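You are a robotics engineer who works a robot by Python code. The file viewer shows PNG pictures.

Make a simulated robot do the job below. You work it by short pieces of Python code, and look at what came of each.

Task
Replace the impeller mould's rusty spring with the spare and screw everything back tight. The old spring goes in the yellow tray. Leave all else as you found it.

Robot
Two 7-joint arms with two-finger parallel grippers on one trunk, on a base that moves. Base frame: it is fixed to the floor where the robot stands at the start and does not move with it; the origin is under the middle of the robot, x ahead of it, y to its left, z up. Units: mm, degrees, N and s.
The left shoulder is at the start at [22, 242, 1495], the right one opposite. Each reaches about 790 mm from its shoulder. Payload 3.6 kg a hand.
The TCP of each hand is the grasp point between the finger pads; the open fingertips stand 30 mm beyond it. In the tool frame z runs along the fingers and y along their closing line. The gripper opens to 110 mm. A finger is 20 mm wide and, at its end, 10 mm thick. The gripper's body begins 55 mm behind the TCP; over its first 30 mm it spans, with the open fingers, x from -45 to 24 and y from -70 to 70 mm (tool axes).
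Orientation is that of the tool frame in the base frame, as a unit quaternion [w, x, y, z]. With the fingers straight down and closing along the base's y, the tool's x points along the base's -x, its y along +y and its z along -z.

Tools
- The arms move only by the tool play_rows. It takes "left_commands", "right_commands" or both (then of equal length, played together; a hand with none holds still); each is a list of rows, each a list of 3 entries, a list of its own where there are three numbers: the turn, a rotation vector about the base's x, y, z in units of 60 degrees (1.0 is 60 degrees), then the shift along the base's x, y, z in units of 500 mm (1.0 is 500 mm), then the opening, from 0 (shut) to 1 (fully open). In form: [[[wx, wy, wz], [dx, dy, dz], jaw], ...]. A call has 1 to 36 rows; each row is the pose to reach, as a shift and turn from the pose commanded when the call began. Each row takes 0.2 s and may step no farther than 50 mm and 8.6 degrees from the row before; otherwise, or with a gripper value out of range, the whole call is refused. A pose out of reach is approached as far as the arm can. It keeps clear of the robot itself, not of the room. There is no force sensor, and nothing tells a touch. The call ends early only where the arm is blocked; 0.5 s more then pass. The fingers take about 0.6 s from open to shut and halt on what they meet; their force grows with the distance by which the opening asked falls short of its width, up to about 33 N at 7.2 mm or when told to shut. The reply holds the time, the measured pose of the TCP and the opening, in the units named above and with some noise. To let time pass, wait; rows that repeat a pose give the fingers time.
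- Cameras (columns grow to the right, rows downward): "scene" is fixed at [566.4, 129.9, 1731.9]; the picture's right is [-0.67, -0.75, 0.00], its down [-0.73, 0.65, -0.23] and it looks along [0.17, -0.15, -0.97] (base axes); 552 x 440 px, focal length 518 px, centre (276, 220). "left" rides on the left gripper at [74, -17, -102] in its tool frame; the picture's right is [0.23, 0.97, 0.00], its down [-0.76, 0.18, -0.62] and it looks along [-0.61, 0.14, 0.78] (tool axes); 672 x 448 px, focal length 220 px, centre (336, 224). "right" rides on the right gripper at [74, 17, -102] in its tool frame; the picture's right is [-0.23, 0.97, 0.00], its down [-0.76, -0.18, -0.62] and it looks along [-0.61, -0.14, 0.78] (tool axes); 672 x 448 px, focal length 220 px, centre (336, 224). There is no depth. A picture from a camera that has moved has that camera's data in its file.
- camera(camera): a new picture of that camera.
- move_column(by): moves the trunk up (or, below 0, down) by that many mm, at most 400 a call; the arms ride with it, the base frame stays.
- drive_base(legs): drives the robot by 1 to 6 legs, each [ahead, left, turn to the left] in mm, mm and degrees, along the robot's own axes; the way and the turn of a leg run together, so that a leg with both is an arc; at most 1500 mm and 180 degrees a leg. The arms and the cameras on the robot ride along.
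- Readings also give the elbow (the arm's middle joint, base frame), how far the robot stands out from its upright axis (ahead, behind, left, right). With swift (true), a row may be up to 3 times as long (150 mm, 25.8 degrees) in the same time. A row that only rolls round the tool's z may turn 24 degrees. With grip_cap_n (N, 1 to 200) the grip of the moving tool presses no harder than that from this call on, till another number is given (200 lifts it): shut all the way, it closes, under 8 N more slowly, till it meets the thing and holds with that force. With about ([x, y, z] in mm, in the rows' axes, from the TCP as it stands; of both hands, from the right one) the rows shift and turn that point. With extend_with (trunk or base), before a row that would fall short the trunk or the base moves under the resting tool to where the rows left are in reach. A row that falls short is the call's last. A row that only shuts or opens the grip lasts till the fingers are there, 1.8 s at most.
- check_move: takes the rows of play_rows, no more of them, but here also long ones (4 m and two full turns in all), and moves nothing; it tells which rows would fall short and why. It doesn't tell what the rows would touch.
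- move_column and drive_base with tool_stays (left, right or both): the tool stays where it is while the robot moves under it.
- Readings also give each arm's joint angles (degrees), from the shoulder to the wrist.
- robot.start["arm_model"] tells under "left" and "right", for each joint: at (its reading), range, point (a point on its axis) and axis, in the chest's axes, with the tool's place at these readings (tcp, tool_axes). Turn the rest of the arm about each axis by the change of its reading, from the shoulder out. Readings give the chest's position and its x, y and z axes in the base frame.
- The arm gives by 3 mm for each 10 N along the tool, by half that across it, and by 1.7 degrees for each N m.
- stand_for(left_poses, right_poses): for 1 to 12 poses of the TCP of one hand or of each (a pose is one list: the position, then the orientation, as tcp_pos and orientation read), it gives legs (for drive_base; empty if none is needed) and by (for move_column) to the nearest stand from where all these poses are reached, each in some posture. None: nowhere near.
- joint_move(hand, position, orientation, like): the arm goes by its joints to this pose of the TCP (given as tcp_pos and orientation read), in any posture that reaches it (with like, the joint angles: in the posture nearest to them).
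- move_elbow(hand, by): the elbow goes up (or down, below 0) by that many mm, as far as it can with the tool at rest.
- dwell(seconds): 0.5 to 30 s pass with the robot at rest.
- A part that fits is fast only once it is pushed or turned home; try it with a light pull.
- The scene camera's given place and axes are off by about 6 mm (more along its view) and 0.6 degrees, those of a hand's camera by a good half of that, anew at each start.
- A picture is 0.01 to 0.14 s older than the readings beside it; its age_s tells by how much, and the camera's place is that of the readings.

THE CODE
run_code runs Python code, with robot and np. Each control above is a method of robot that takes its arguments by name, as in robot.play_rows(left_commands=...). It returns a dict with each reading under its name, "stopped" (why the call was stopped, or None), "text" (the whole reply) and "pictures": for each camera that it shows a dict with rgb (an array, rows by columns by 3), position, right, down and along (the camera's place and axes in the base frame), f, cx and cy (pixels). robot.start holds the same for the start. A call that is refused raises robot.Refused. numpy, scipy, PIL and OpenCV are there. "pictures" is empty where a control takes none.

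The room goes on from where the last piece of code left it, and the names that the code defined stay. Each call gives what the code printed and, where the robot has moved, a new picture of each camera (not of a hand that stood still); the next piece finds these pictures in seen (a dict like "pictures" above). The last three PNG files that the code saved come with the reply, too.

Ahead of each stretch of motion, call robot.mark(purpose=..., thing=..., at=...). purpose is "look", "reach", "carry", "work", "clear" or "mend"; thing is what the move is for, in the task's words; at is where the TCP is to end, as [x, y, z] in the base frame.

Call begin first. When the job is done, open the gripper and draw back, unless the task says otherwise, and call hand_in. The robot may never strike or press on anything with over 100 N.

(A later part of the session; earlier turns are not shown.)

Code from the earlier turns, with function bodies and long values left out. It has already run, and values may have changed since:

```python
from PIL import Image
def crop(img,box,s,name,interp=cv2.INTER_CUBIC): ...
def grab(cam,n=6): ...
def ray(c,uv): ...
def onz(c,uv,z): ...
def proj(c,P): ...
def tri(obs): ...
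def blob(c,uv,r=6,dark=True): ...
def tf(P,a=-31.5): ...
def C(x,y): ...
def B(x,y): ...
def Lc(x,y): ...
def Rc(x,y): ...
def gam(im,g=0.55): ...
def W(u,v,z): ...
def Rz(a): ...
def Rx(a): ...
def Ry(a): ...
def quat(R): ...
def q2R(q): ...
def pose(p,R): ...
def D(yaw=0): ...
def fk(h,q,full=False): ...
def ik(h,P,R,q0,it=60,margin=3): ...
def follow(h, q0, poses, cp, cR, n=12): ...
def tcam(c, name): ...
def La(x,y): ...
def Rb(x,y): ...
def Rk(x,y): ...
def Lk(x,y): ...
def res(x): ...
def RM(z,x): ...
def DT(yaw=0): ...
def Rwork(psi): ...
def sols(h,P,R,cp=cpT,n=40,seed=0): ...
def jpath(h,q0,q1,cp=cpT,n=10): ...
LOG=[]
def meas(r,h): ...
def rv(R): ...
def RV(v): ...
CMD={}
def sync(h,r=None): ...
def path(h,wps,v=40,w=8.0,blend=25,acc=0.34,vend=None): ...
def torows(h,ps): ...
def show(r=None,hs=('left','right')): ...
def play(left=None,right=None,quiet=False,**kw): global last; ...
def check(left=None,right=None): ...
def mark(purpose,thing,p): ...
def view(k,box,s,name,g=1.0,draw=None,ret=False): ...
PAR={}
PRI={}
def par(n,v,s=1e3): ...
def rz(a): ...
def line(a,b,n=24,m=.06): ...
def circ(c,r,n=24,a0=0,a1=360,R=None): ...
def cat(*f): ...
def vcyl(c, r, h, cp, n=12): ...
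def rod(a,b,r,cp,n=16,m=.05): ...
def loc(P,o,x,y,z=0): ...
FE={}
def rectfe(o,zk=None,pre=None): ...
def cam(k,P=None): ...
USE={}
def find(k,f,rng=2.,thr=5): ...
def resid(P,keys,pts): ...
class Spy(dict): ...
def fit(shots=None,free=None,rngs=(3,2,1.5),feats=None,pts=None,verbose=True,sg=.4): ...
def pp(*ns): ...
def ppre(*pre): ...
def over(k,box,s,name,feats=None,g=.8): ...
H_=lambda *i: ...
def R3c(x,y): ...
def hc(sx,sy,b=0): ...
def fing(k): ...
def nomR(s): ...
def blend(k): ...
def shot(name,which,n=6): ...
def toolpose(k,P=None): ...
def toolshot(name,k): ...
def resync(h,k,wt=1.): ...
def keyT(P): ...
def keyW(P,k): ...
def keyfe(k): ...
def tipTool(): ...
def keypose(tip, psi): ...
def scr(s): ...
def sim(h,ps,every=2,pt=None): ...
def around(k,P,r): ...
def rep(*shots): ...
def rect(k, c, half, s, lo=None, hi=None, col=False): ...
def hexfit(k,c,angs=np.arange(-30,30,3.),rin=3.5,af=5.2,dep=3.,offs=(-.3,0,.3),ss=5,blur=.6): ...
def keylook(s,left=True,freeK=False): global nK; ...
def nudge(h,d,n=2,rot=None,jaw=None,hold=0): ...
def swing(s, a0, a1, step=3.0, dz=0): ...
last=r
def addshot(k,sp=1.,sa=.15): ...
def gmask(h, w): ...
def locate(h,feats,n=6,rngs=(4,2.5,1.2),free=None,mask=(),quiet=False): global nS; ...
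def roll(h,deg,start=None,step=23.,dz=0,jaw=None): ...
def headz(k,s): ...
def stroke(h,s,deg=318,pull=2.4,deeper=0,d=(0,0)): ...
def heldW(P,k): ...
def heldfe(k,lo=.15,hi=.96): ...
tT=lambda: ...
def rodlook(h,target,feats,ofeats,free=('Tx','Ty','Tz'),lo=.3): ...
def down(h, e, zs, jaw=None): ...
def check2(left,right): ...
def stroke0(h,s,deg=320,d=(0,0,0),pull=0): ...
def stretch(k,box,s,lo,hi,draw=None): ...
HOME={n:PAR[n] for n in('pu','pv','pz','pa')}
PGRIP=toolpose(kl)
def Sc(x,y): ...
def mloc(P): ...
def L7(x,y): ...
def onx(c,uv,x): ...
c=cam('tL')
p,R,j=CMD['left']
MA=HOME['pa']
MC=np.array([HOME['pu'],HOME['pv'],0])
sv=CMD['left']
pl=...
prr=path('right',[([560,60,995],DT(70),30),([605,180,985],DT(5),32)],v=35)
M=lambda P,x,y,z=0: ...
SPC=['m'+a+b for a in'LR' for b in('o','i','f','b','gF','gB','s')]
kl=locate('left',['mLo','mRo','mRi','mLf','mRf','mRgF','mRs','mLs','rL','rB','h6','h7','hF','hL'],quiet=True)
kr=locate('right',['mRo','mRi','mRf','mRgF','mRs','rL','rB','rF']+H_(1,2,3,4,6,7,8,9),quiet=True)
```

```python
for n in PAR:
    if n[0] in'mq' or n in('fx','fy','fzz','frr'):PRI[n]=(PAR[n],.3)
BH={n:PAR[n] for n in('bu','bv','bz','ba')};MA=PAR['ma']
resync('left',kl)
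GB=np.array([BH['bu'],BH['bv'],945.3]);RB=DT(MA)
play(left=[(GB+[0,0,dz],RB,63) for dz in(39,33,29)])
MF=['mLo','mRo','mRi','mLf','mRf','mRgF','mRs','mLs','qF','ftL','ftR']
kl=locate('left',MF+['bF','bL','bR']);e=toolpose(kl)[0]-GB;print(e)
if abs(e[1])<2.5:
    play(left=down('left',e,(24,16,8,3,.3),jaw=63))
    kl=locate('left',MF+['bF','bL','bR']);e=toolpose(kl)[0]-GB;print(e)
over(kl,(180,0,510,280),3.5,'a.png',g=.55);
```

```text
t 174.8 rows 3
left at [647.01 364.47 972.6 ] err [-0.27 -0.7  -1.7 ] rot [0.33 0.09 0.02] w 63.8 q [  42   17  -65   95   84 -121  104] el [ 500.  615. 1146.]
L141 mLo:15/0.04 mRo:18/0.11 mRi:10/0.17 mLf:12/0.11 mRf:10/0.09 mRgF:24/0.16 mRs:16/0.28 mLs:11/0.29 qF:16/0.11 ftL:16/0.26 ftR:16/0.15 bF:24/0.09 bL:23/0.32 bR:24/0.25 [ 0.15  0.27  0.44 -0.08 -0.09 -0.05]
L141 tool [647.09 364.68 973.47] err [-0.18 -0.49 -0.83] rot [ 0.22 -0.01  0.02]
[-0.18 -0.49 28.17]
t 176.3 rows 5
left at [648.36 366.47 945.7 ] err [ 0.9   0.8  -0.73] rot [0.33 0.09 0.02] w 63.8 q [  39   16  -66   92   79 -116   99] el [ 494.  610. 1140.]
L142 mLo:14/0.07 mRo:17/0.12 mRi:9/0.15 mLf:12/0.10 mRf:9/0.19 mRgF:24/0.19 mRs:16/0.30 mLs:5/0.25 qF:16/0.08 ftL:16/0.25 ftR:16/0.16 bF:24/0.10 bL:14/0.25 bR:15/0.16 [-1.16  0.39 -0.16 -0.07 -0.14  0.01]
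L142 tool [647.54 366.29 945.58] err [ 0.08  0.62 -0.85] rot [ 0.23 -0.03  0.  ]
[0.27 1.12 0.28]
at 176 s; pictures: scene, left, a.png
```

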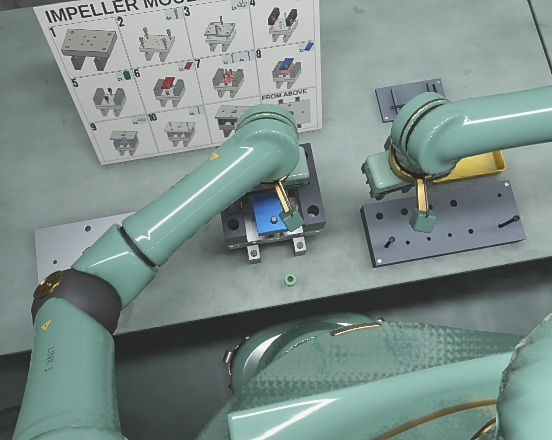

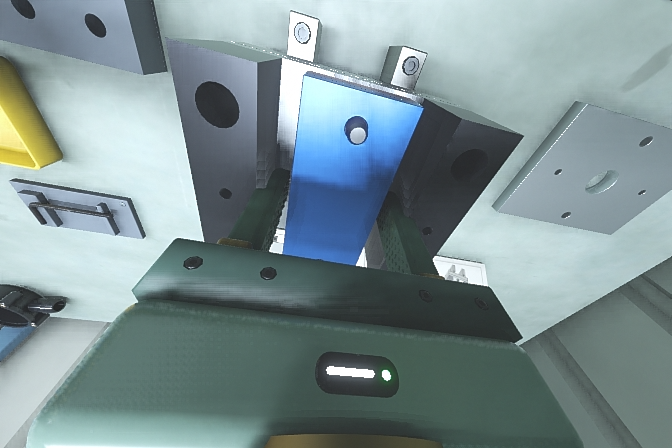

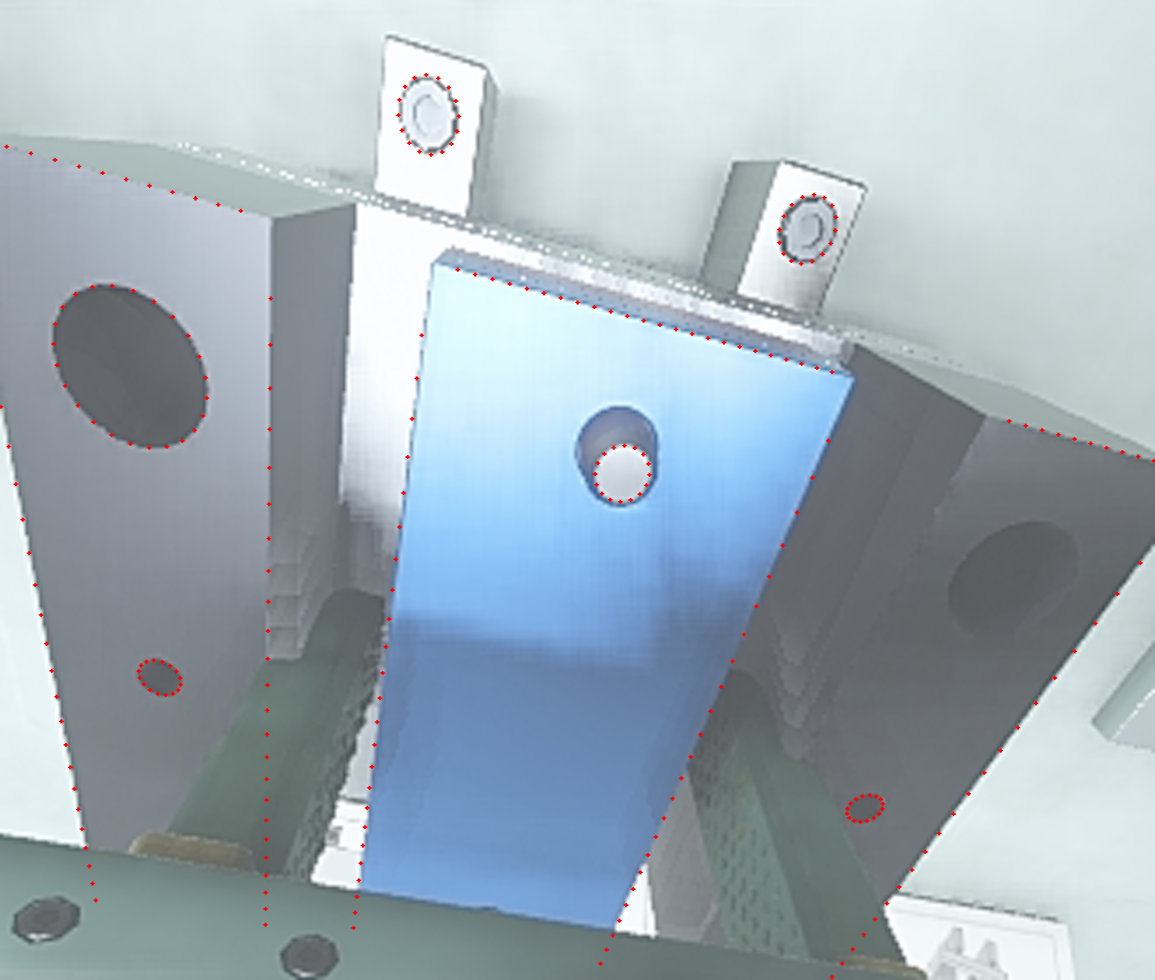

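```python
p,R,j=CMD['left'];p=p+[-.2,-.9,0]
play(left=[(p,R,61),(p,R,58),(p,R,55),(p,R,0)])
kl=locate('left',MF);kB=kl;print(toolpose(kl)[0]-GB)
USE[kl]+=['bF','bL','bR'];fit(shots=[kl],feats=['bF','bL','bR'],free=['bu','bv','ba'],rngs=(2,1.2),sg=.25);ppre('b')
mark('carry','ejector plates',[640,545,1060])
e=toolpose(kl)[0]-GB
play(left=down('left',e*[.6,.6,1],(2,6,10,13)))
kl=locate('left',MF);print(toolpose(kl)[0]-GB)
kr=locate('right',['mRi','mRgF','mRs','rL','rB','rF']+H_(1,2,3,4,6,7,8,9),quiet=True)
Image.fromarray(np.hstack([view(kl,(230,20,470,270),3.5,None,.6),view(kr,(450,20,672,270),3.5,None,.6)])).save('a.png')
```

```text
t 177.5 rows 4
left at [647.87 363.83 942.7 ] err [ 0.62 -0.94 -3.73] rot [0.3  0.2  0.02] w 55.9 q [  39   16  -66   91   79 -116   99] el [ 494.  608. 1141.]
L143 mLo:15/0.04 mRo:19/0.16 mRi:9/0.23 mLf:12/0.09 mRf:8/0.07 mRgF:24/0.17 mRs:16/0.33 mLs:10/0.26 qF:16/0.15 ftL:16/0.23 ftR:16/0.22 [ 0.14  0.65  1.11 -0.09 -0.07  0.02]
L143 tool [647.97 364.74 944.49] err [ 0.71 -0.02 -1.94] rot [0.22 0.06 0.01]
[ 0.69 -0.43 -0.81]
L143 bF:24/0.10 bL:12/0.29 bR:11/0.27 [ 0.14  0.65  1.11 -0.09 -0.07  0.02]
bu=647.42(0.03) bv=364.78(0.05) bz=939.18(0.18) ba=-1.01(0.06) bA=65.93(0.06) bB=28.01(0.04)
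t 178.7 rows 4
left at [648.17 364.48 958.9 ] err [ 1.33 -0.55 -1.34] rot [0.44 0.12 0.02] w 55.9 q [  40   16  -66   93   82 -118  102] el [ 498.  608. 1141.]
L144 mLo:15/0.06 mRo:19/0.08 mRi:10/0.13 mLf:12/0.08 mRf:10/0.14 mRgF:24/0.12 mRs:16/0.22 mLs:16/0.29 qF:16/0.12 ftL:16/0.23 ftR:16/0.11 [-0.21 -0.14 -0.28 -0.11 -0.09 -0.04]
L144 tool [647.57 364.7  958.99] err [ 0.73 -0.32 -1.26] rot [0.32 0.04 0.02]
[ 0.3  -0.47 13.69]
at 179 s; pictures: scene, left, a.png
```

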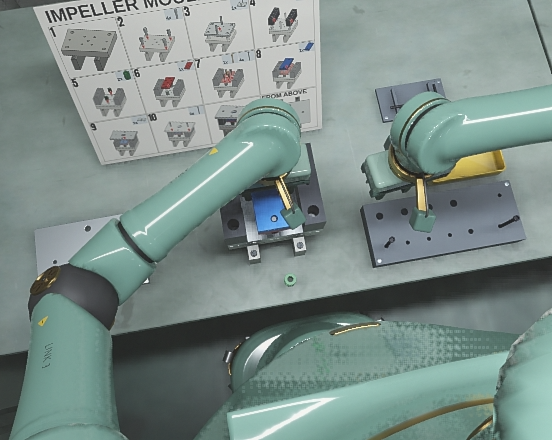

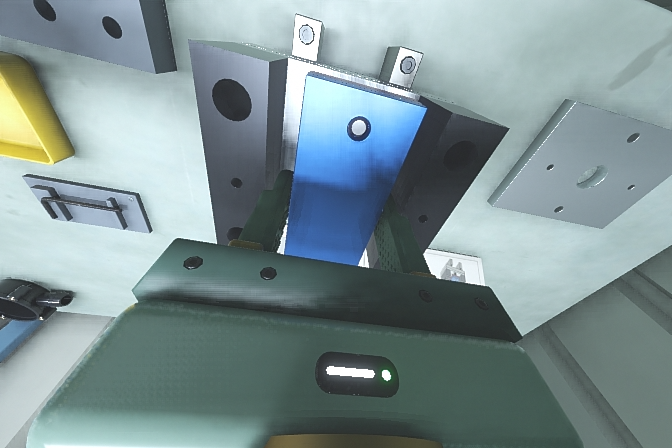

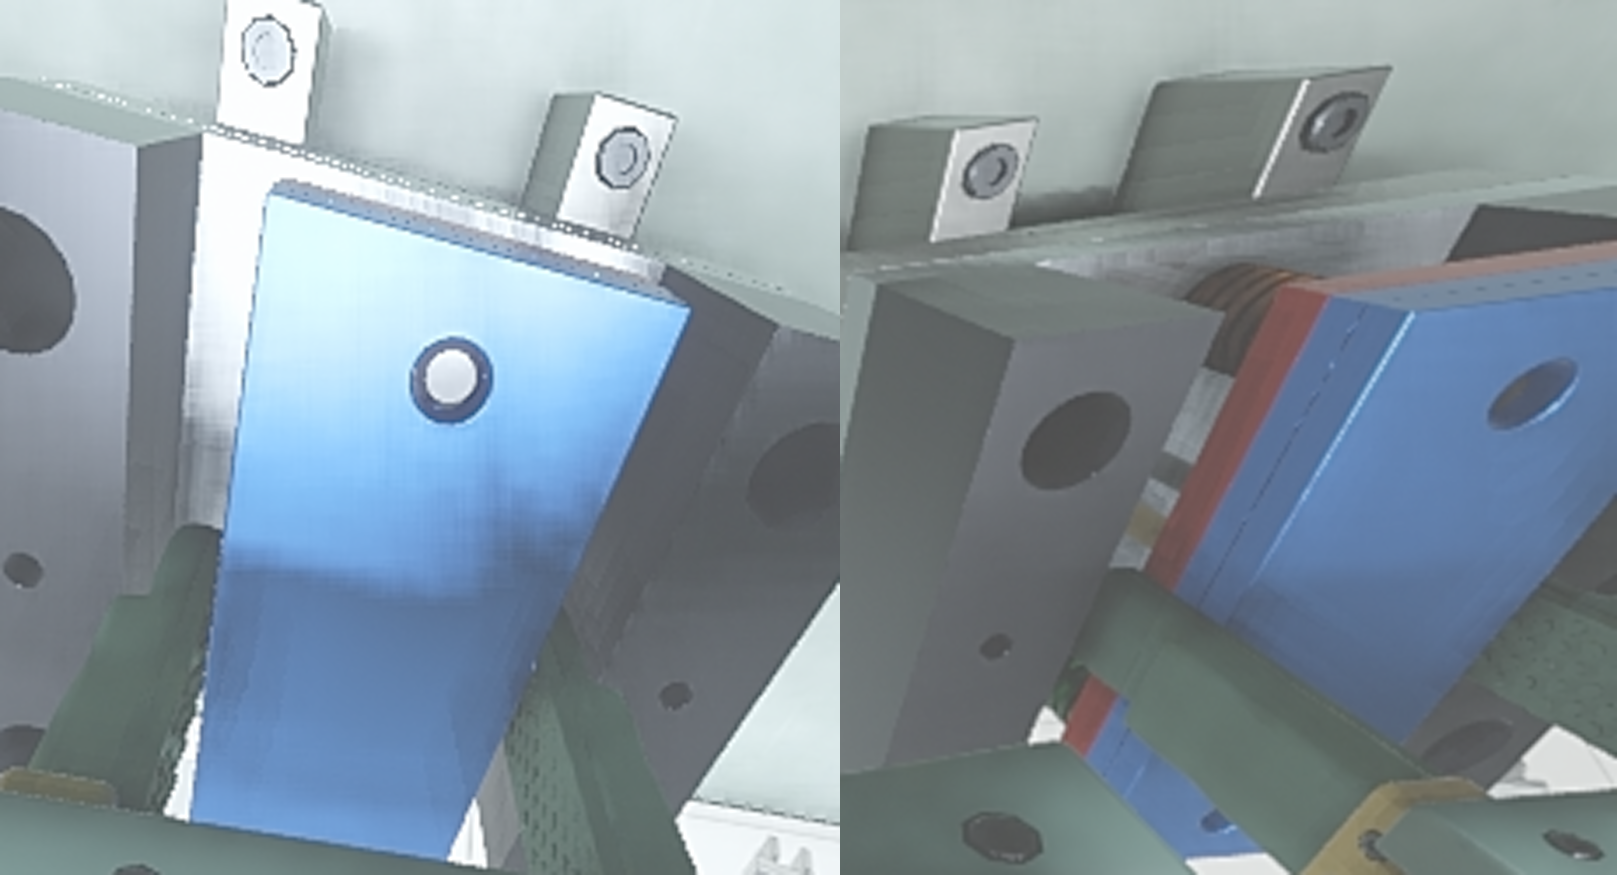

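```python
e=toolpose(kl)[0]-GB
pl=down('left',e*[.8,.8,1],(17,23,30,37,44,52,62,75,90,103,111,114))
check(left=pl);play(left=pl)
kl=locate('left',MF);print(toolpose(kl)[0]-GB)
kr=locate('right',['mRi','mRgF','mRs','rL','rB','rF']+H_(1,2,3,4,6,7,8,9),quiet=True)
view(kr,(440,20,672,290),5,'a.png',.6);
```

```text
left every row is in reach
t 181.3 rows 12
left at [ 647.47  362.76 1059.6 ] err [ 0.87 -2.64 -0.96] rot [0.44 0.12 0.02] w 55.9 q [  53   19  -67  104  104 -133  121] el [ 536.  623. 1190.]
L146 mLo:19/0.07 mRo:24/0.17 mRi:18/0.19 mLf:10/0.11 mRf:11/0.07 mRgF:24/0.09 mRs:16/0.08 mLs:0/0.00 qF:0/0.00 ftL:16/0.07 ftR:16/0.11 [-0.7   0.83  0.1  -0.15 -0.04 -0.03]
L146 tool [ 647.58  363.43 1059.31] err [ 0.98 -1.98 -1.25] rot [ 0.27  0.05 -0.03]
[  0.3   -1.75 114.01]
at 181 s; pictures: scene, left, a.png
```

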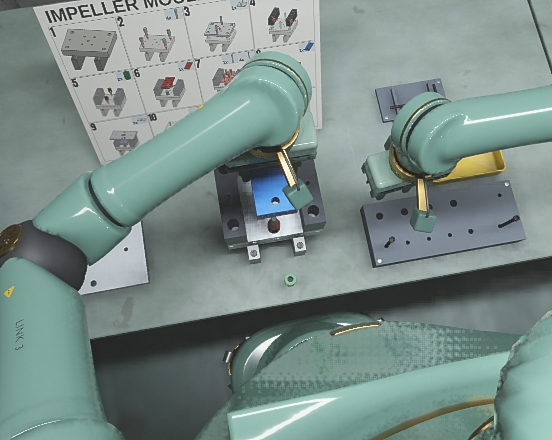

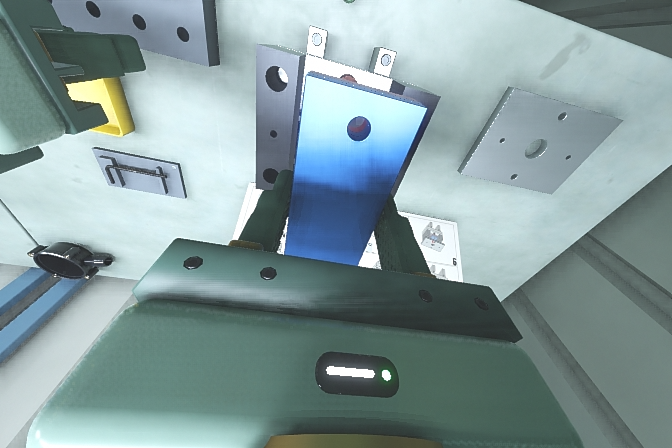

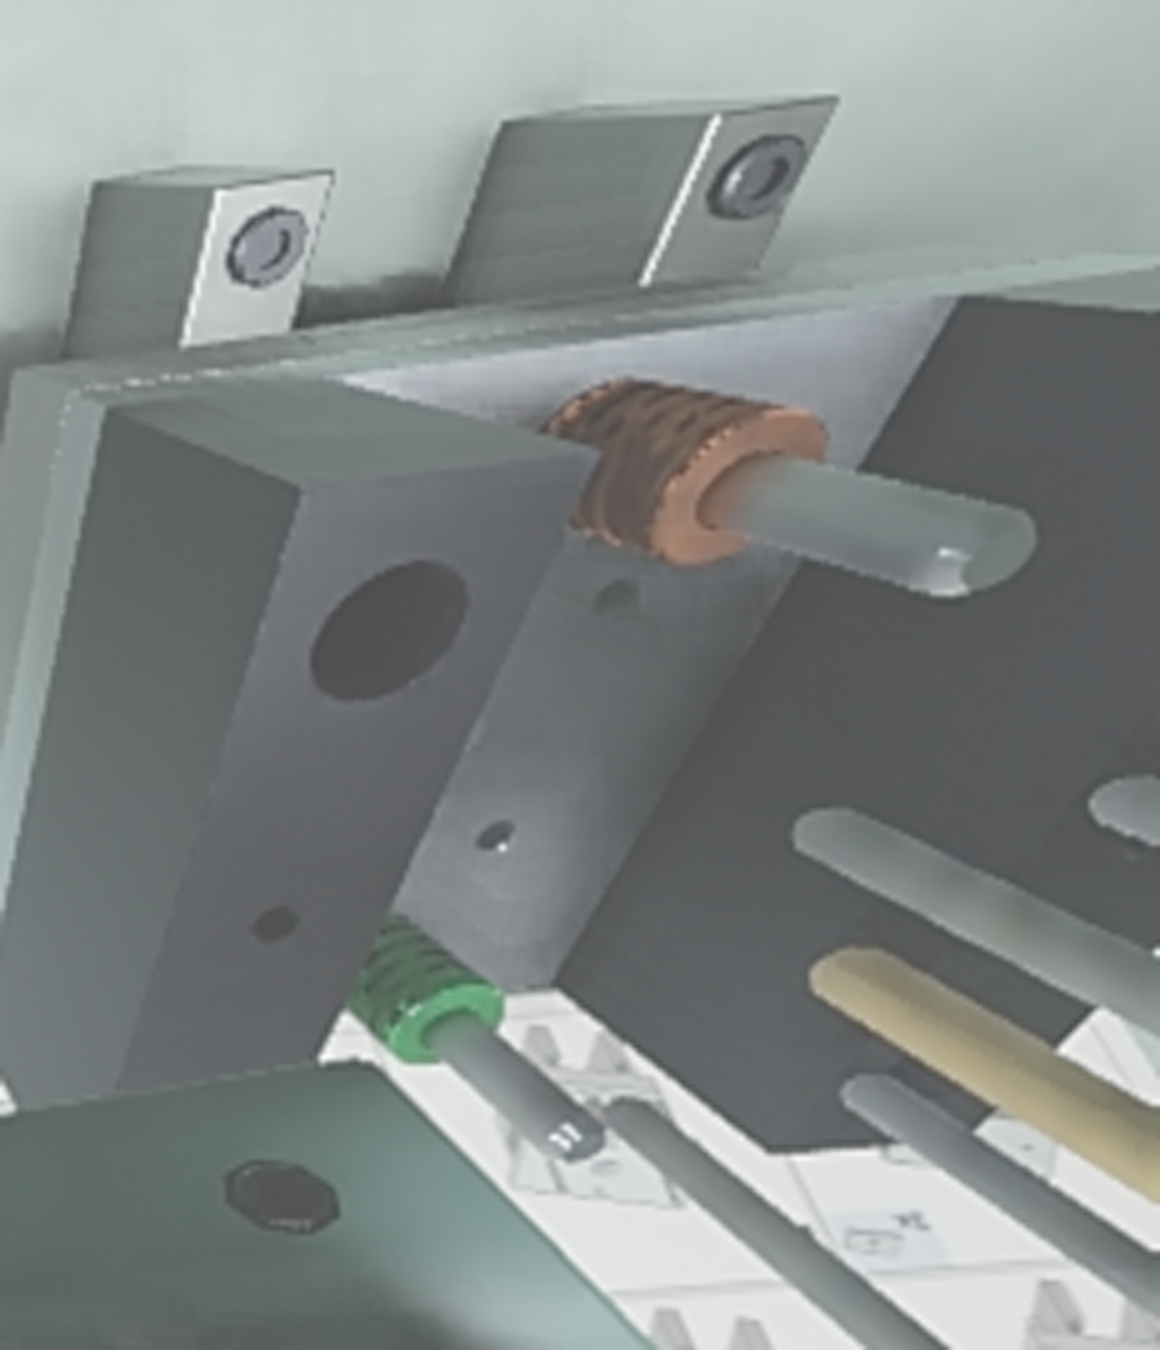

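```python
def R5c(x,y): return np.array([440+x/5,20+y/5])
ML=lambda X:np.r_[(rz(-PAR['ma'])@(np.array(X)-[PAR['mu'],PAR['mv'],0]))]
c=cam(kr);kRpins=kr;kLpins=kl
for p_ in[(619,598),(497,835)]:print('hole',ML(onz(c,R5c(*p_),888)))
print('support edge',ML(onz(c,R5c(957,297),888)),ML(onz(c,R5c(553,987),888)))
for z in(955,960,965,970):print(z,[ML(onz(c,R5c(*p_),z))[:2] for p_ in[(835,972),(820,830),(1115,800),(625,1112),(862,1090)]])
print('spring top',ML(onz(c,R5c(745,487),914.3)))
```

```text
hole [-23.98  17.68 888.  ]
hole [ 23.65  17.35 888.  ]
support edge [-65.71  45.84 888.  ] [ 66.33  47.38 888.  ]
955 [array([ 9.13, 12.35]), array([-16.84,  -4.84]), array([-16.8 ,  31.53]), array([35.63, -4.02]), array([35.29, 31.82])]
960 [array([4.61, 5.18]), array([-20.38, -11.36]), array([-20.35,  23.62]), array([ 30.1 , -10.57]), array([29.76, 23.91])]
965 [array([ 0.08, -2.  ]), array([-23.92, -17.89]), array([-23.89,  15.72]), array([ 24.56, -17.13]), array([24.24, 15.99])]
970 [array([-4.45, -9.18]), array([-27.46, -24.41]), array([-27.43,   7.82]), array([ 19.03, -23.68]), array([18.72,  8.08])]
spring top [-50.02   2.04 914.3 ]
at 181 s; pictures: none, as the robot has not moved
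```

```python
resync('right',kr)
p,R,j=CMD['left'];CMD_ABOVE=list(CMD['left'])
pl=path('left',[([645,548,p[2]],R,0)],v=26,acc=.25)
QF=M(PAR,-PAR['qx'],0,0)*[1,1,0];print(QF)
prr=[tuple(CMD['right'])]*4+path('right',[(QF+[0,-50,1000],DT(0),34),(QF+[0,0,988],DT(MA),34)],v=28,acc=.25)
mark('reach','rusty spring',QF+[0,0,926])
if check2(pl,prr): play(left=pl,right=prr)
MFR=['mRo','mLo','mLi','mRi','mLf','mRf','mLgF','mRgF','mRs','mLs','qF','ftL','ftR']
kr=locate('right',MFR);print(toolpose(kr)[0]-QF)
over(kr,(170,0,510,280),3.5,'a.png',g=.55);
```

```text
[597.05 366.     0.  ]
every row is in reach
t 184.6 rows 14
left at [ 646.65  545.34 1060.  ] err [ 1.65 -2.66 -0.56] rot [0.19 0.17 0.02] w 55.9 q [  42   47  -51  115  105 -126   97] el [ 456.  758. 1212.]
right at [598.68 365.82 988.9 ] err [ 1.63 -0.18  0.9 ] rot [0.22 0.06 0.02] w 34.3 q [  68    2 -101   90   95  -94  122] el [ 588.   83. 1245.]
R148 mRo:9/0.11 mLo:16/0.14 mLi:2/0.28 mRi:1/0.31 mLf:10/0.08 mRf:2/0.09 mLgF:24/0.06 mRgF:24/0.12 mRs:0/0.00 mLs:0/0.00 qF:11/0.13 ftL:16/0.16 ftR:16/0.19 [ 0.49  0.3  -0.62 -0.05 -0.01  0.01]
R148 tool [598.2  366.49 987.98] err [ 1.15  0.5  -0.02] rot [0.09 0.08 0.09]
[  1.15   0.5  987.98]
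at 185 s; pictures: scene, right, left, a.png
```

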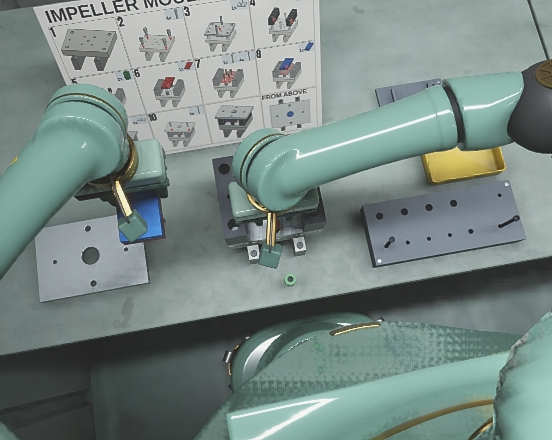

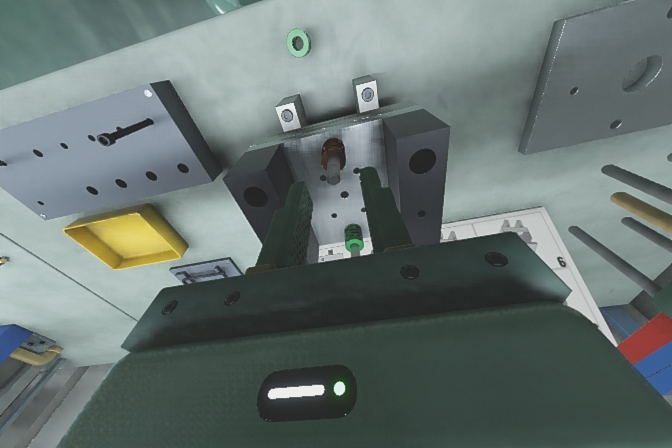

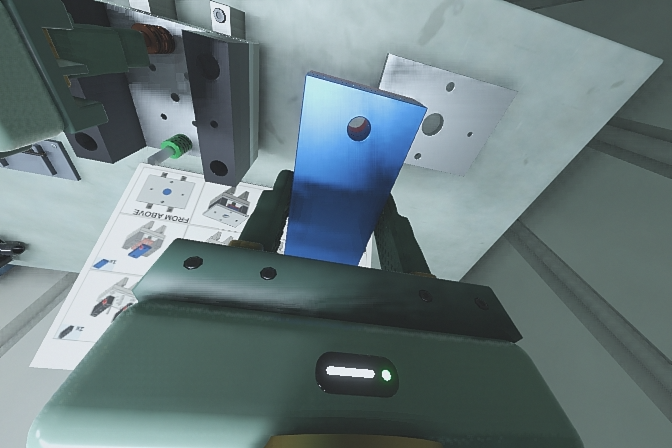

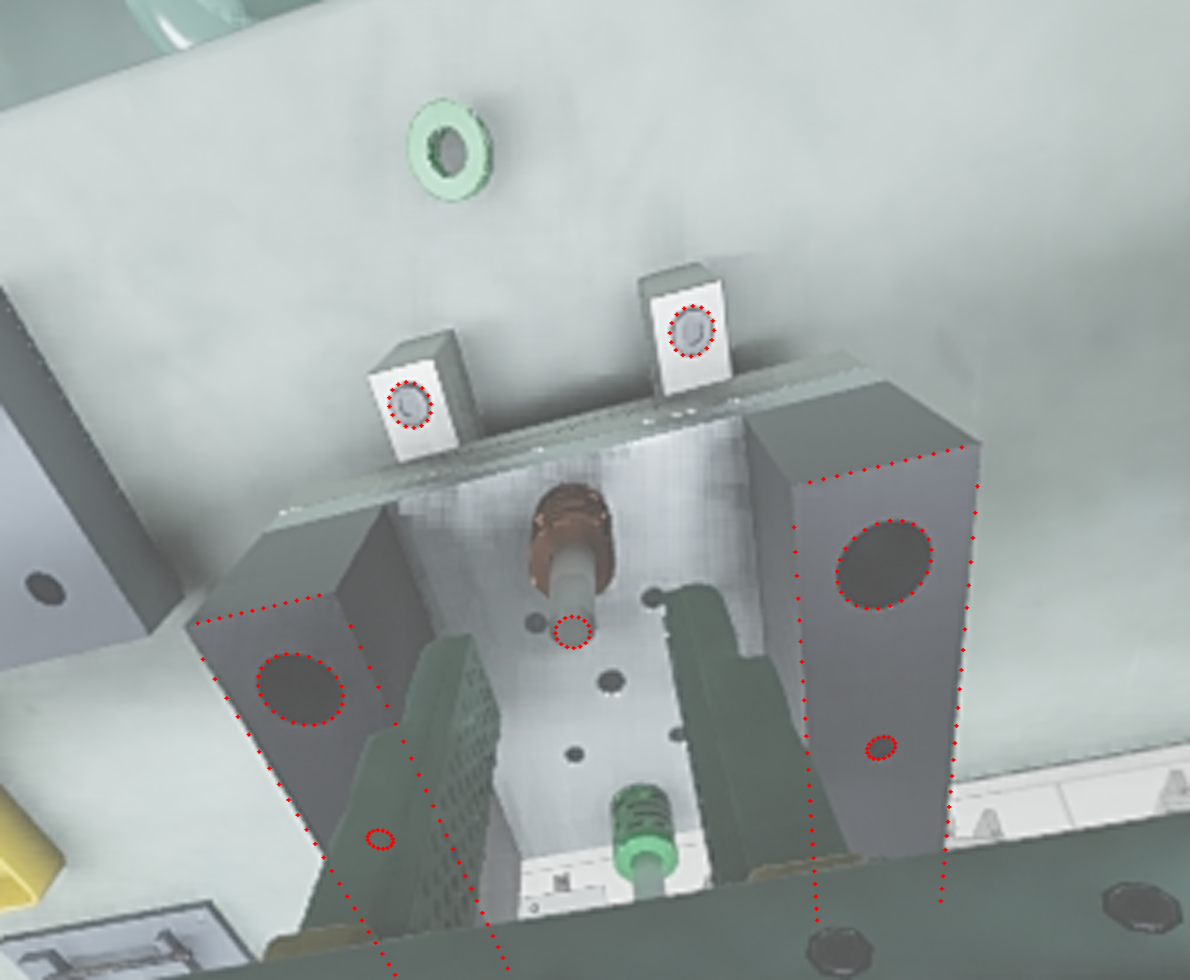

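```python
kRa=kr
kl=locate('left',['mLo','mLi','mLb','mLgF','mLgB','mLs','mRi','mRgB','mRb','ftL','qB']);kLhold=kl
resync('right',kr);RB=DT(MA)
GS=QF+[0,0,926]
play(right=path('right',[(GS,RB,32)],v=22))
kr=locate('right',['mRo','mLo','mLf','mRf','mLgF','mRgF','ftL','ftR','g']);kRb=kr;e=toolpose(kr)[0]-GS;print(e)
view(kr,(230,100,450,270),5,'a.png',.55);
```

```text
L149 mLo:21/0.18 mLi:24/0.14 mLb:12/0.08 mLgF:10/0.07 mLgB:24/0.13 mLs:16/0.20 mRi:11/0.09 mRgB:24/0.10 mRb:12/0.14 ftL:16/0.24 qB:11/0.16 [-0.15  0.28  0.76  0.08 -0.1  -0.  ]
L149 tool [ 646.88  545.48 1060.56] err [ 1.88 -2.52  0.01] rot [0.23 0.09 0.03]
t 186.3 rows 5
right at [596.46 365.04 925.6 ] err [-0.59 -0.95 -0.4 ] rot [ 0.03 -0.11 -0.23] w 32.1 q [  61    0 -103   81   86  -88  116] el [ 568.   89. 1210.]
R150 mRo:5/0.15 mLo:6/0.07 mLf:2/0.07 mRf:0/0.00 mLgF:24/0.14 mRgF:12/0.17 ftL:16/0.16 ftR:16/0.42 g:40/0.39 [ 0.15  0.18  0.5  -0.06  0.01  0.02]
R150 tool [595.9  366.01 926.66] err [-1.15  0.01  0.66] rot [-0.03 -0.09 -0.17]
[-1.15  0.01  0.66]
at 186 s; pictures: scene, right, a.png
```

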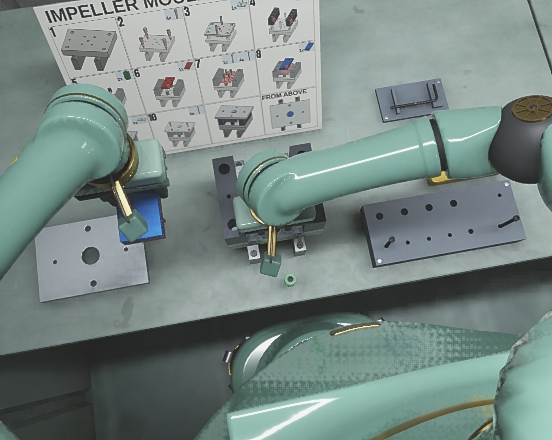

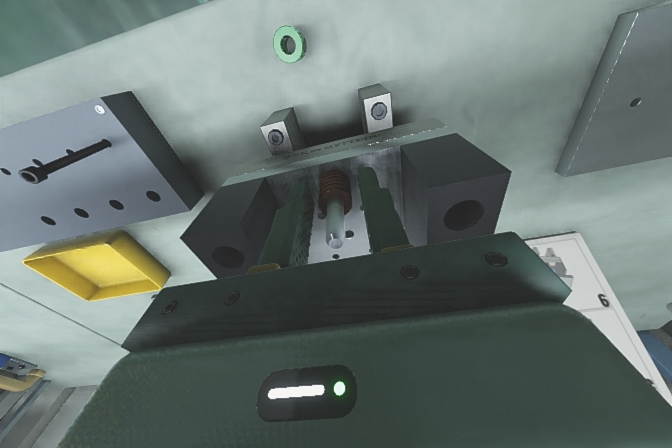

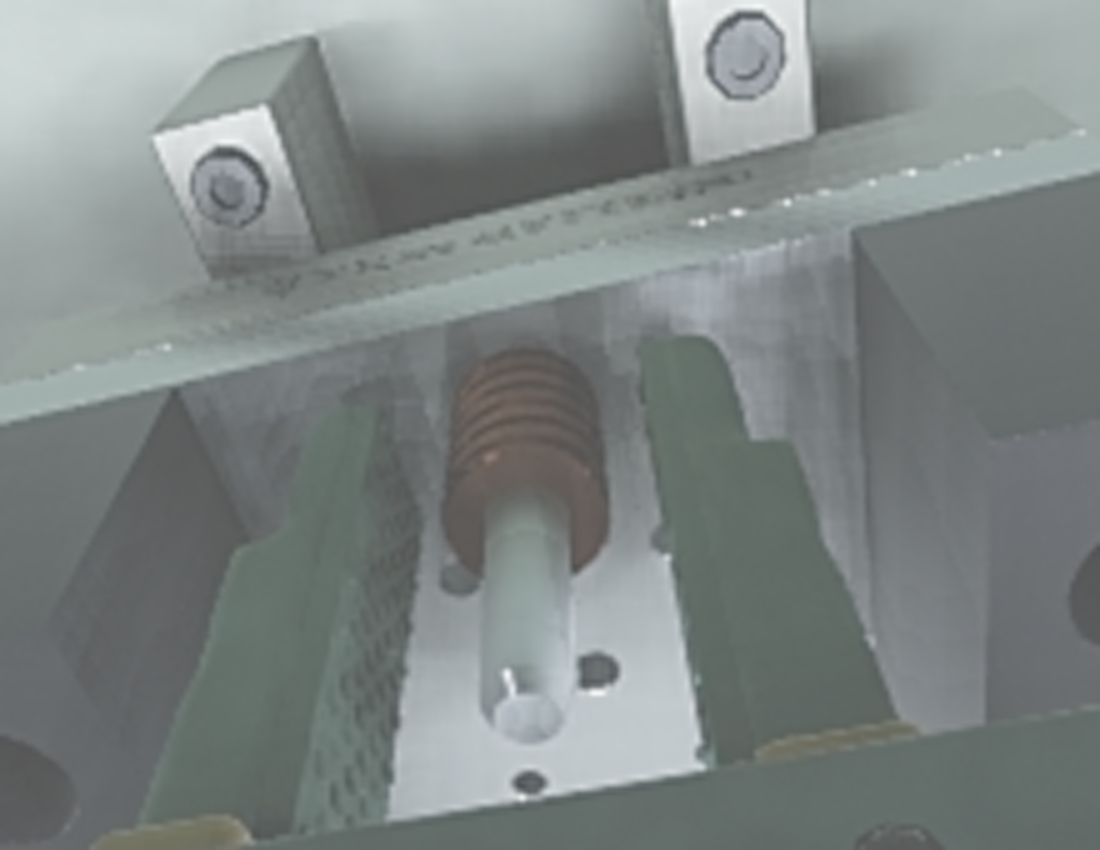

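```python
for n,ob in dict(BL=[('S0',C(360,362)),('L0',Lc(220,645)),('R0',Rc(437,727))],FL=[('S0',C(417,610)),('L0',Lc(257,515)),('R0',Rc(485,577))]).items():print(n,tri([(cam(k),np.array(uv)) for k,uv in ob])[0])
print([onz(cam('S0'),np.array(C(*p_)),826) for p_ in[(708,307),(778,545)]])
print('floor',tri([(cam('R3'),R3c(880,790)),(cam('R4'),np.array([441.,165]))])[0])
TRAY=np.mean([onz(cam('S0'),np.array(C(*p_)),826) for p_ in[(708,307),(778,545),(360,362),(417,610)]],0);print(TRAY)
p,R,j=CMD['right'];p=p+[.8,0,-.3]
mark('carry','rusty spring',[TRAY[0],TRAY[1],843])
play(right=[(p,R,26),(p,R,0)])
prr=path('right',[(p+[0,0,95],R,0),([640,200,1015],DT(0),0),([TRAY[0],TRAY[1]+10,915],DT(10),0),([TRAY[0],TRAY[1],852],DT(10),0)],v=36,blend=16)
sim('right',prr,2);check(right=prr)
```

```text
BL [734.36  61.52 827.71]
FL [637.91  64.21 827.84]
[array([731.95, -75.09, 826.  ]), array([636.9 , -73.26, 826.  ])]
floor [727.69  55.01 818.25]
[685.7   -6.76 826.  ]
t 187.3 rows 2
right at [596.53 364.73 925.7 ] err [-1.32 -1.26  0.  ] rot [ 0.    0.   -0.23] w 19.9 q [  61    0 -103   81   86  -88  116] el [ 567.   95. 1215.]
0 [598. 366. 937.]  cam [ 525.  384. 1039.] [  63.    1. -103.   83.   88.  -89.  117.] 0.2
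2 [598. 366. 996.]  cam [ 525.  384. 1098.] [  69.    2. -101.   91.   96.  -95.  123.] 0.0
4 [ 609.  323. 1019.]  cam [ 536.  341. 1121.] [  73.   10. -100.   99.   98.  -97.  123.] 0.0
6 [ 626.  256. 1017.]  cam [ 553.  274. 1119.] [ 72.  22. -99. 105.  97. -95. 116.] 0.0
8 [ 642.  190. 1010.]  cam [ 569.  206. 1112.] [ 71.  33. -98. 107.  95. -93. 106.] 0.0
10 [656. 130. 979.]  cam [ 582.  142. 1081.] [ 67.  41. -97. 104.  91. -87.  91.] 0.0
12 [670.  69. 948.]  cam [ 596.   78. 1050.] [ 63.  46. -96.  98.  88. -80.  74.] 0.0
14 [684.  10. 917.]  cam [ 609.   14. 1019.] [ 60.  49. -94.  89.  88. -73.  57.] 0.0
16 [686.  -5. 864.]  cam [611.  -1. 966.] [ 54.  45. -94.  77.  85. -65.  48.] 0.0
17 [686.  -7. 852.]  cam [611.  -3. 954.] [ 53.  44. -94.  75.  85. -63.  47.] 0.0
right every row is in reach
at 187 s; pictures: scene, right
```

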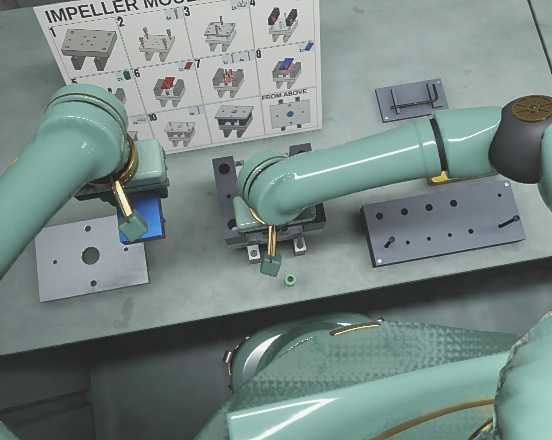

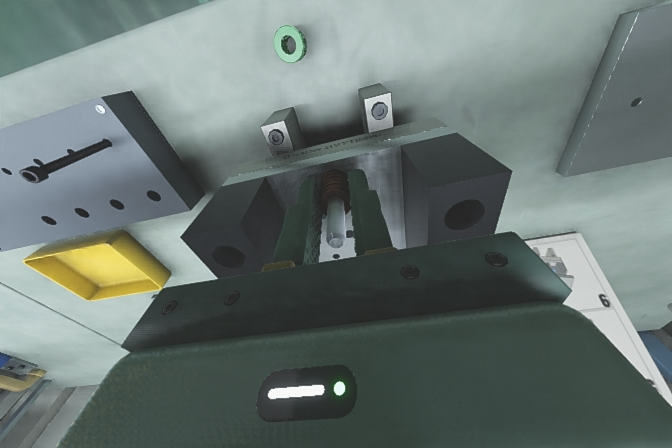

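```python
prr=path('right',[(p+[0,0,95],R,0),([640,200,1015],DT(0),0),([TRAY[0],TRAY[1]+10,915],DT(10),0),([TRAY[0],TRAY[1],848],DT(10),0)],v=36,blend=16)
prr+=[(np.array([TRAY[0],TRAY[1],z]),DT(10),0) for z in(844.5,842.5)]
play(right=prr)
kr=locate('right',['rB','rR','h9','h10','h8','hF','hR']);shot('S11','scene',8)
view(kr,(230,100,450,270),5,'a.png',.7);view('S11',(200,130,350,300),6,'b.png',.8);
```

```text
t 191.6 rows 20
right at [683.85  -9.14 843.8 ] err [-1.85 -2.38  1.3 ] rot [ 0.19 -0.17 -0.06] w 19.9 q [ 52  44 -93  73  84 -62  46] el [ 493. -131. 1214.]
R151 rB:17/0.43 rR:4/0.07 h9:0/0.00 h10:0/0.00 h8:0/0.00 hF:0/0.00 hR:0/0.00 [ 0.49  0.2  -0.1   0.01 -0.02  0.05]
R151 tool [683.68  -9.14 843.15] err [-2.02 -2.39  0.65] rot [ 0.2  -0.15 -0.05]
at 192 s; pictures: scene, right, a.png, b.png
```

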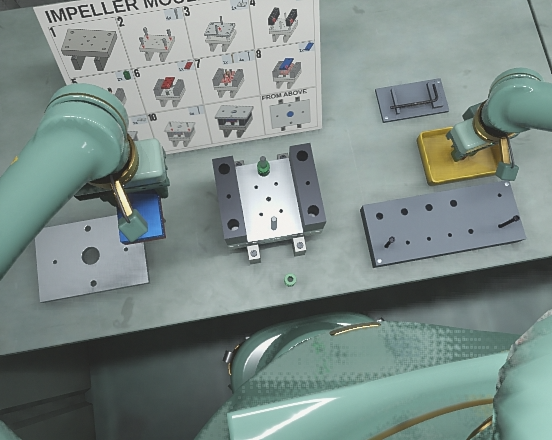

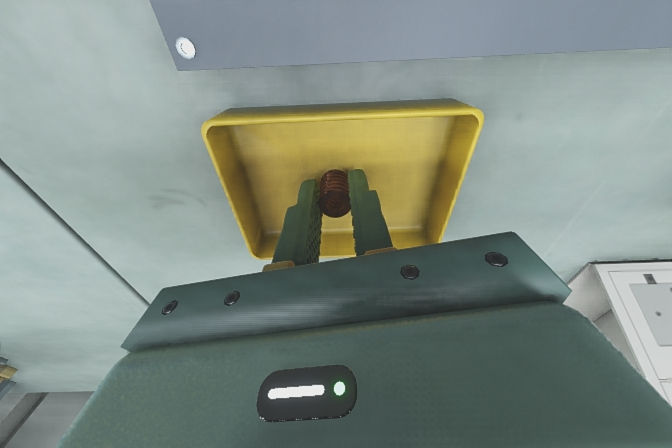

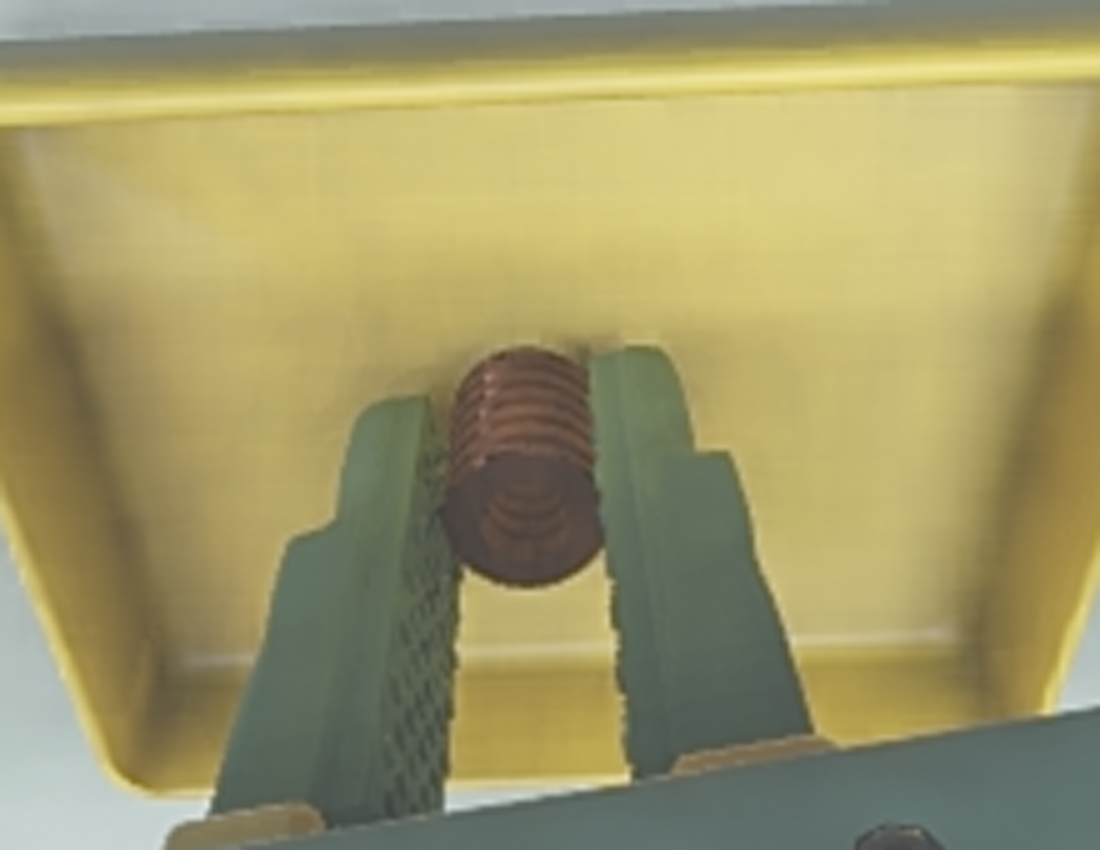

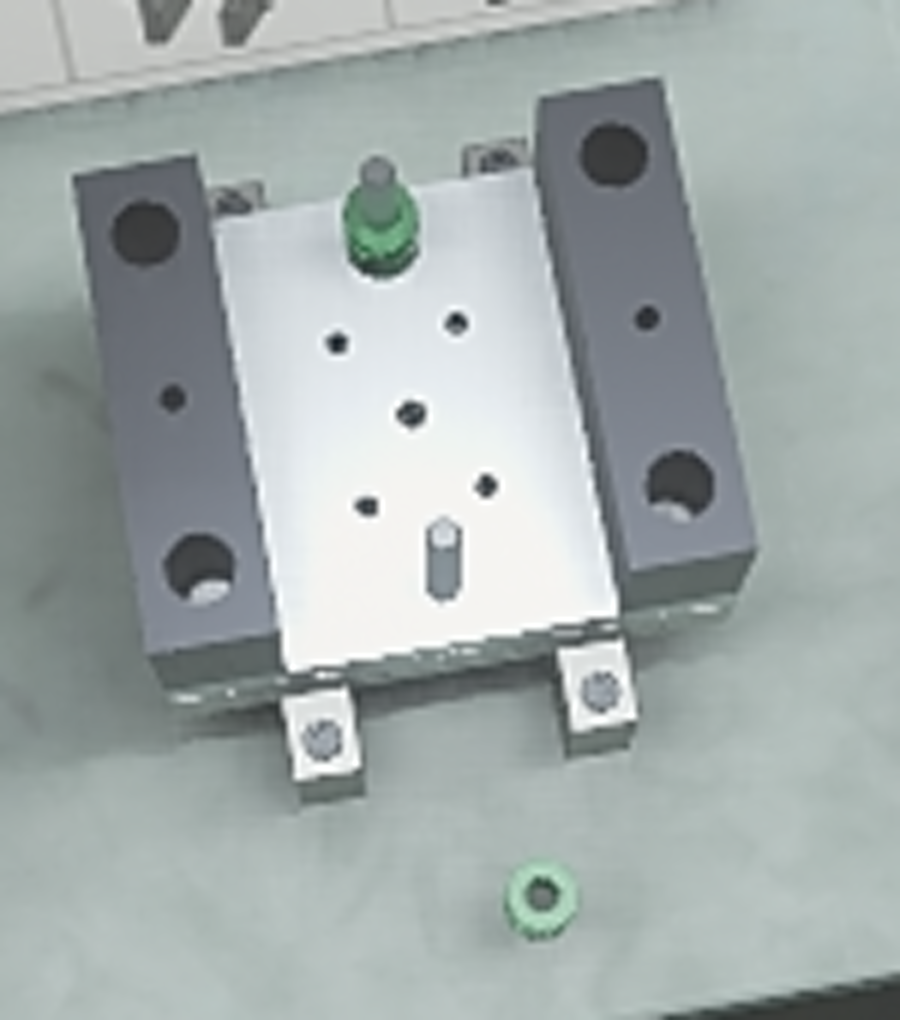

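```python
USE['S11']=SPC+['g'];USE[kRa].append('g')
for i,(x,y) in enumerate([(-24,17),(-24,-17),(24,17),(24,-17),(0,0)]):
    FE['e%d'%i]=lambda P,cp,x=x,y=y:circ(M(P,np.sign(x)*P['ex'],np.sign(y)*P['ey'],-P['mH']),P['er'] if x else P['ec'],16)
for n,v in dict(ex=24,ey=17,er=3.2,ec=4.2).items():par(n,v,2)
PRI['mH']=(54,1.);EH=['e%d'%i for i in range(5)]
USE['S11']+=EH;USE[kRa]+=['e1','e3','e4'];USE[kLhold]+=['e1','e2','e3','e4'];USE[kRpins]+=['e0','e2']
fit(shots=['S11',kRa,kRb,kLhold,kRpins,'L4'],feats=EH+['g'],free=['ex','ey','er','ec','mH','gu','gv','gz','gr','gi'],rngs=(2,1.2),sg=.25);pp('ex','ey','er','ec','mH','gu','gv','gz','gr','gi')
G=np.array([PAR['gu'],PAR['gv'],PAR['gz']+12])
p,R,j=CMD['right'];p=p+[0,0,-2]
prr=[(p,R,0),(p,R,32)];sv=CMD['right'];CMD['right']=list(prr[-1])
prr+=path('right',[(p+[0,0,60],R,32),([600,130,990],DT(5),34),([520,280,985],DT(0),34),(G+[0,0,95],DT(MA),34),(G+[0,0,34],DT(MA),34)],v=40,blend=22)
CMD['right']=sv;sim('right',prr,2);check(right=prr)
```

```text
S11 g:40/0.19 e0:16/0.15 e1:16/0.14 e2:16/0.19 e3:16/0.07 e4:16/0.22 [0 0 0 0 0 0]
R148 g:40/0.18 e1:16/0.19 e3:16/0.04 e4:16/0.12 [ 0.49  0.3  -0.62 -0.05 -0.01  0.01]
R150 g:40/0.16 [ 0.15  0.18  0.5  -0.06  0.01  0.02]
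L149 e1:14/0.23 e2:11/0.10 e3:16/0.17 e4:16/0.15 [-0.15  0.28  0.76  0.08 -0.1  -0.  ]
R147 e0:7/0.09 e2:16/0.19 [ 0.17  0.6   0.48  0.   -0.    0.02]
L4 g:39/0.21 [ 0.09 -0.02  0.73 -0.01 -0.06  0.04]
ex=24.02(0.05) ey=16.95(0.05) er=3.04(0.03) ec=4.11(0.06) mH=54.09(0.07) gu=515.39(0.06) gv=353.14(0.07) gz=827.79(0.20) gr=9.84(0.06) gi=5.22(0.06)
0 [686.  -7. 840.]  cam [611.  -3. 942.] [ 52.  43. -93.  72.  84. -62.  46.] 0.0
2 [686.  -7. 853.]  cam [611.  -3. 955.] [ 53.  44. -93.  75.  85. -64.  47.] 0.0
4 [678.   5. 908.]  cam [ 603.   10. 1010.] [ 58.  50. -93.  89.  86. -72.  57.] 0.0
6 [643.  61. 945.]  cam [ 569.   68. 1047.] [ 61.  50. -95. 104.  85. -80.  76.] 0.0
8 [609. 116. 981.]  cam [ 534.  126. 1083.] [ 64.  46. -97. 115.  86. -89.  95.] 0.0
10 [573. 180. 988.]  cam [ 500.  193. 1090.] [ 64.  37. -99. 119.  86. -95. 113.] 0.0
12 [538. 246. 986.]  cam [ 465.  262. 1088.] [  63.   24. -102.  118.   87. -100.  129.] 0.0
14 [518. 310. 964.]  cam [ 445.  328. 1066.] [  60.   12. -103.  109.   85. -101.  135.] 0.0
16 [515. 353. 912.]  cam [ 443.  372. 1014.] [  53.    4. -104.   94.   78.  -96.  130.] 0.0
18 [515. 353. 874.]  cam [443. 372. 976.] [  49.    2. -105.   87.   73.  -90.  124.] 0.0
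right every row is in reach
at 192 s; pictures: scene
```

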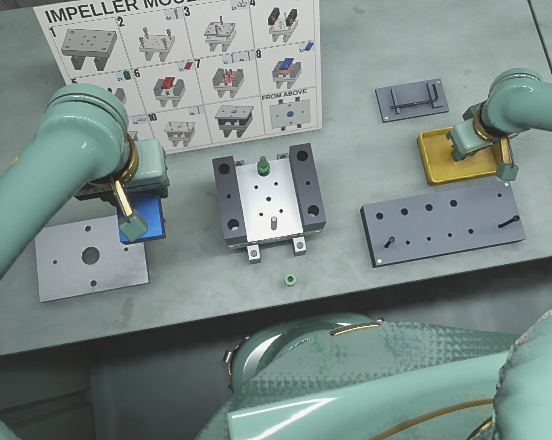

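```python
mark('reach','spare spring',G)
play(right=prr)
kr=locate('right',['g','ftL','ftR','rL','rF','h1','h6','h7']);e=toolpose(kr)[0]-G;print(e)
over(kr,(120,80,500,290),3.5,'a.png',g=.7);
```

```text
t 196.1 rows 19
right at [515.89 352.03 873.8 ] err [ 0.5  -1.11  0.01] rot [-0.08 -0.14 -0.23] w 33.9 q [  50    2 -106   87   73  -90  125] el [ 527.   75. 1158.]
R152 g:21/0.27 ftL:0/0.00 ftR:14/0.54 rL:18/0.15 rF:14/0.11 h1:16/0.10 h6:0/0.00 h7:9/0.07 [ 0.03  0.65 -0.54 -0.16 -0.1  -0.09]
R152 tool [515.38 352.37 873.56] err [-0.01 -0.77 -0.23] rot [-0.24 -0.36 -0.3 ]
[-0.01 -0.77 33.77]
at 196 s; pictures: scene, right, a.png
```

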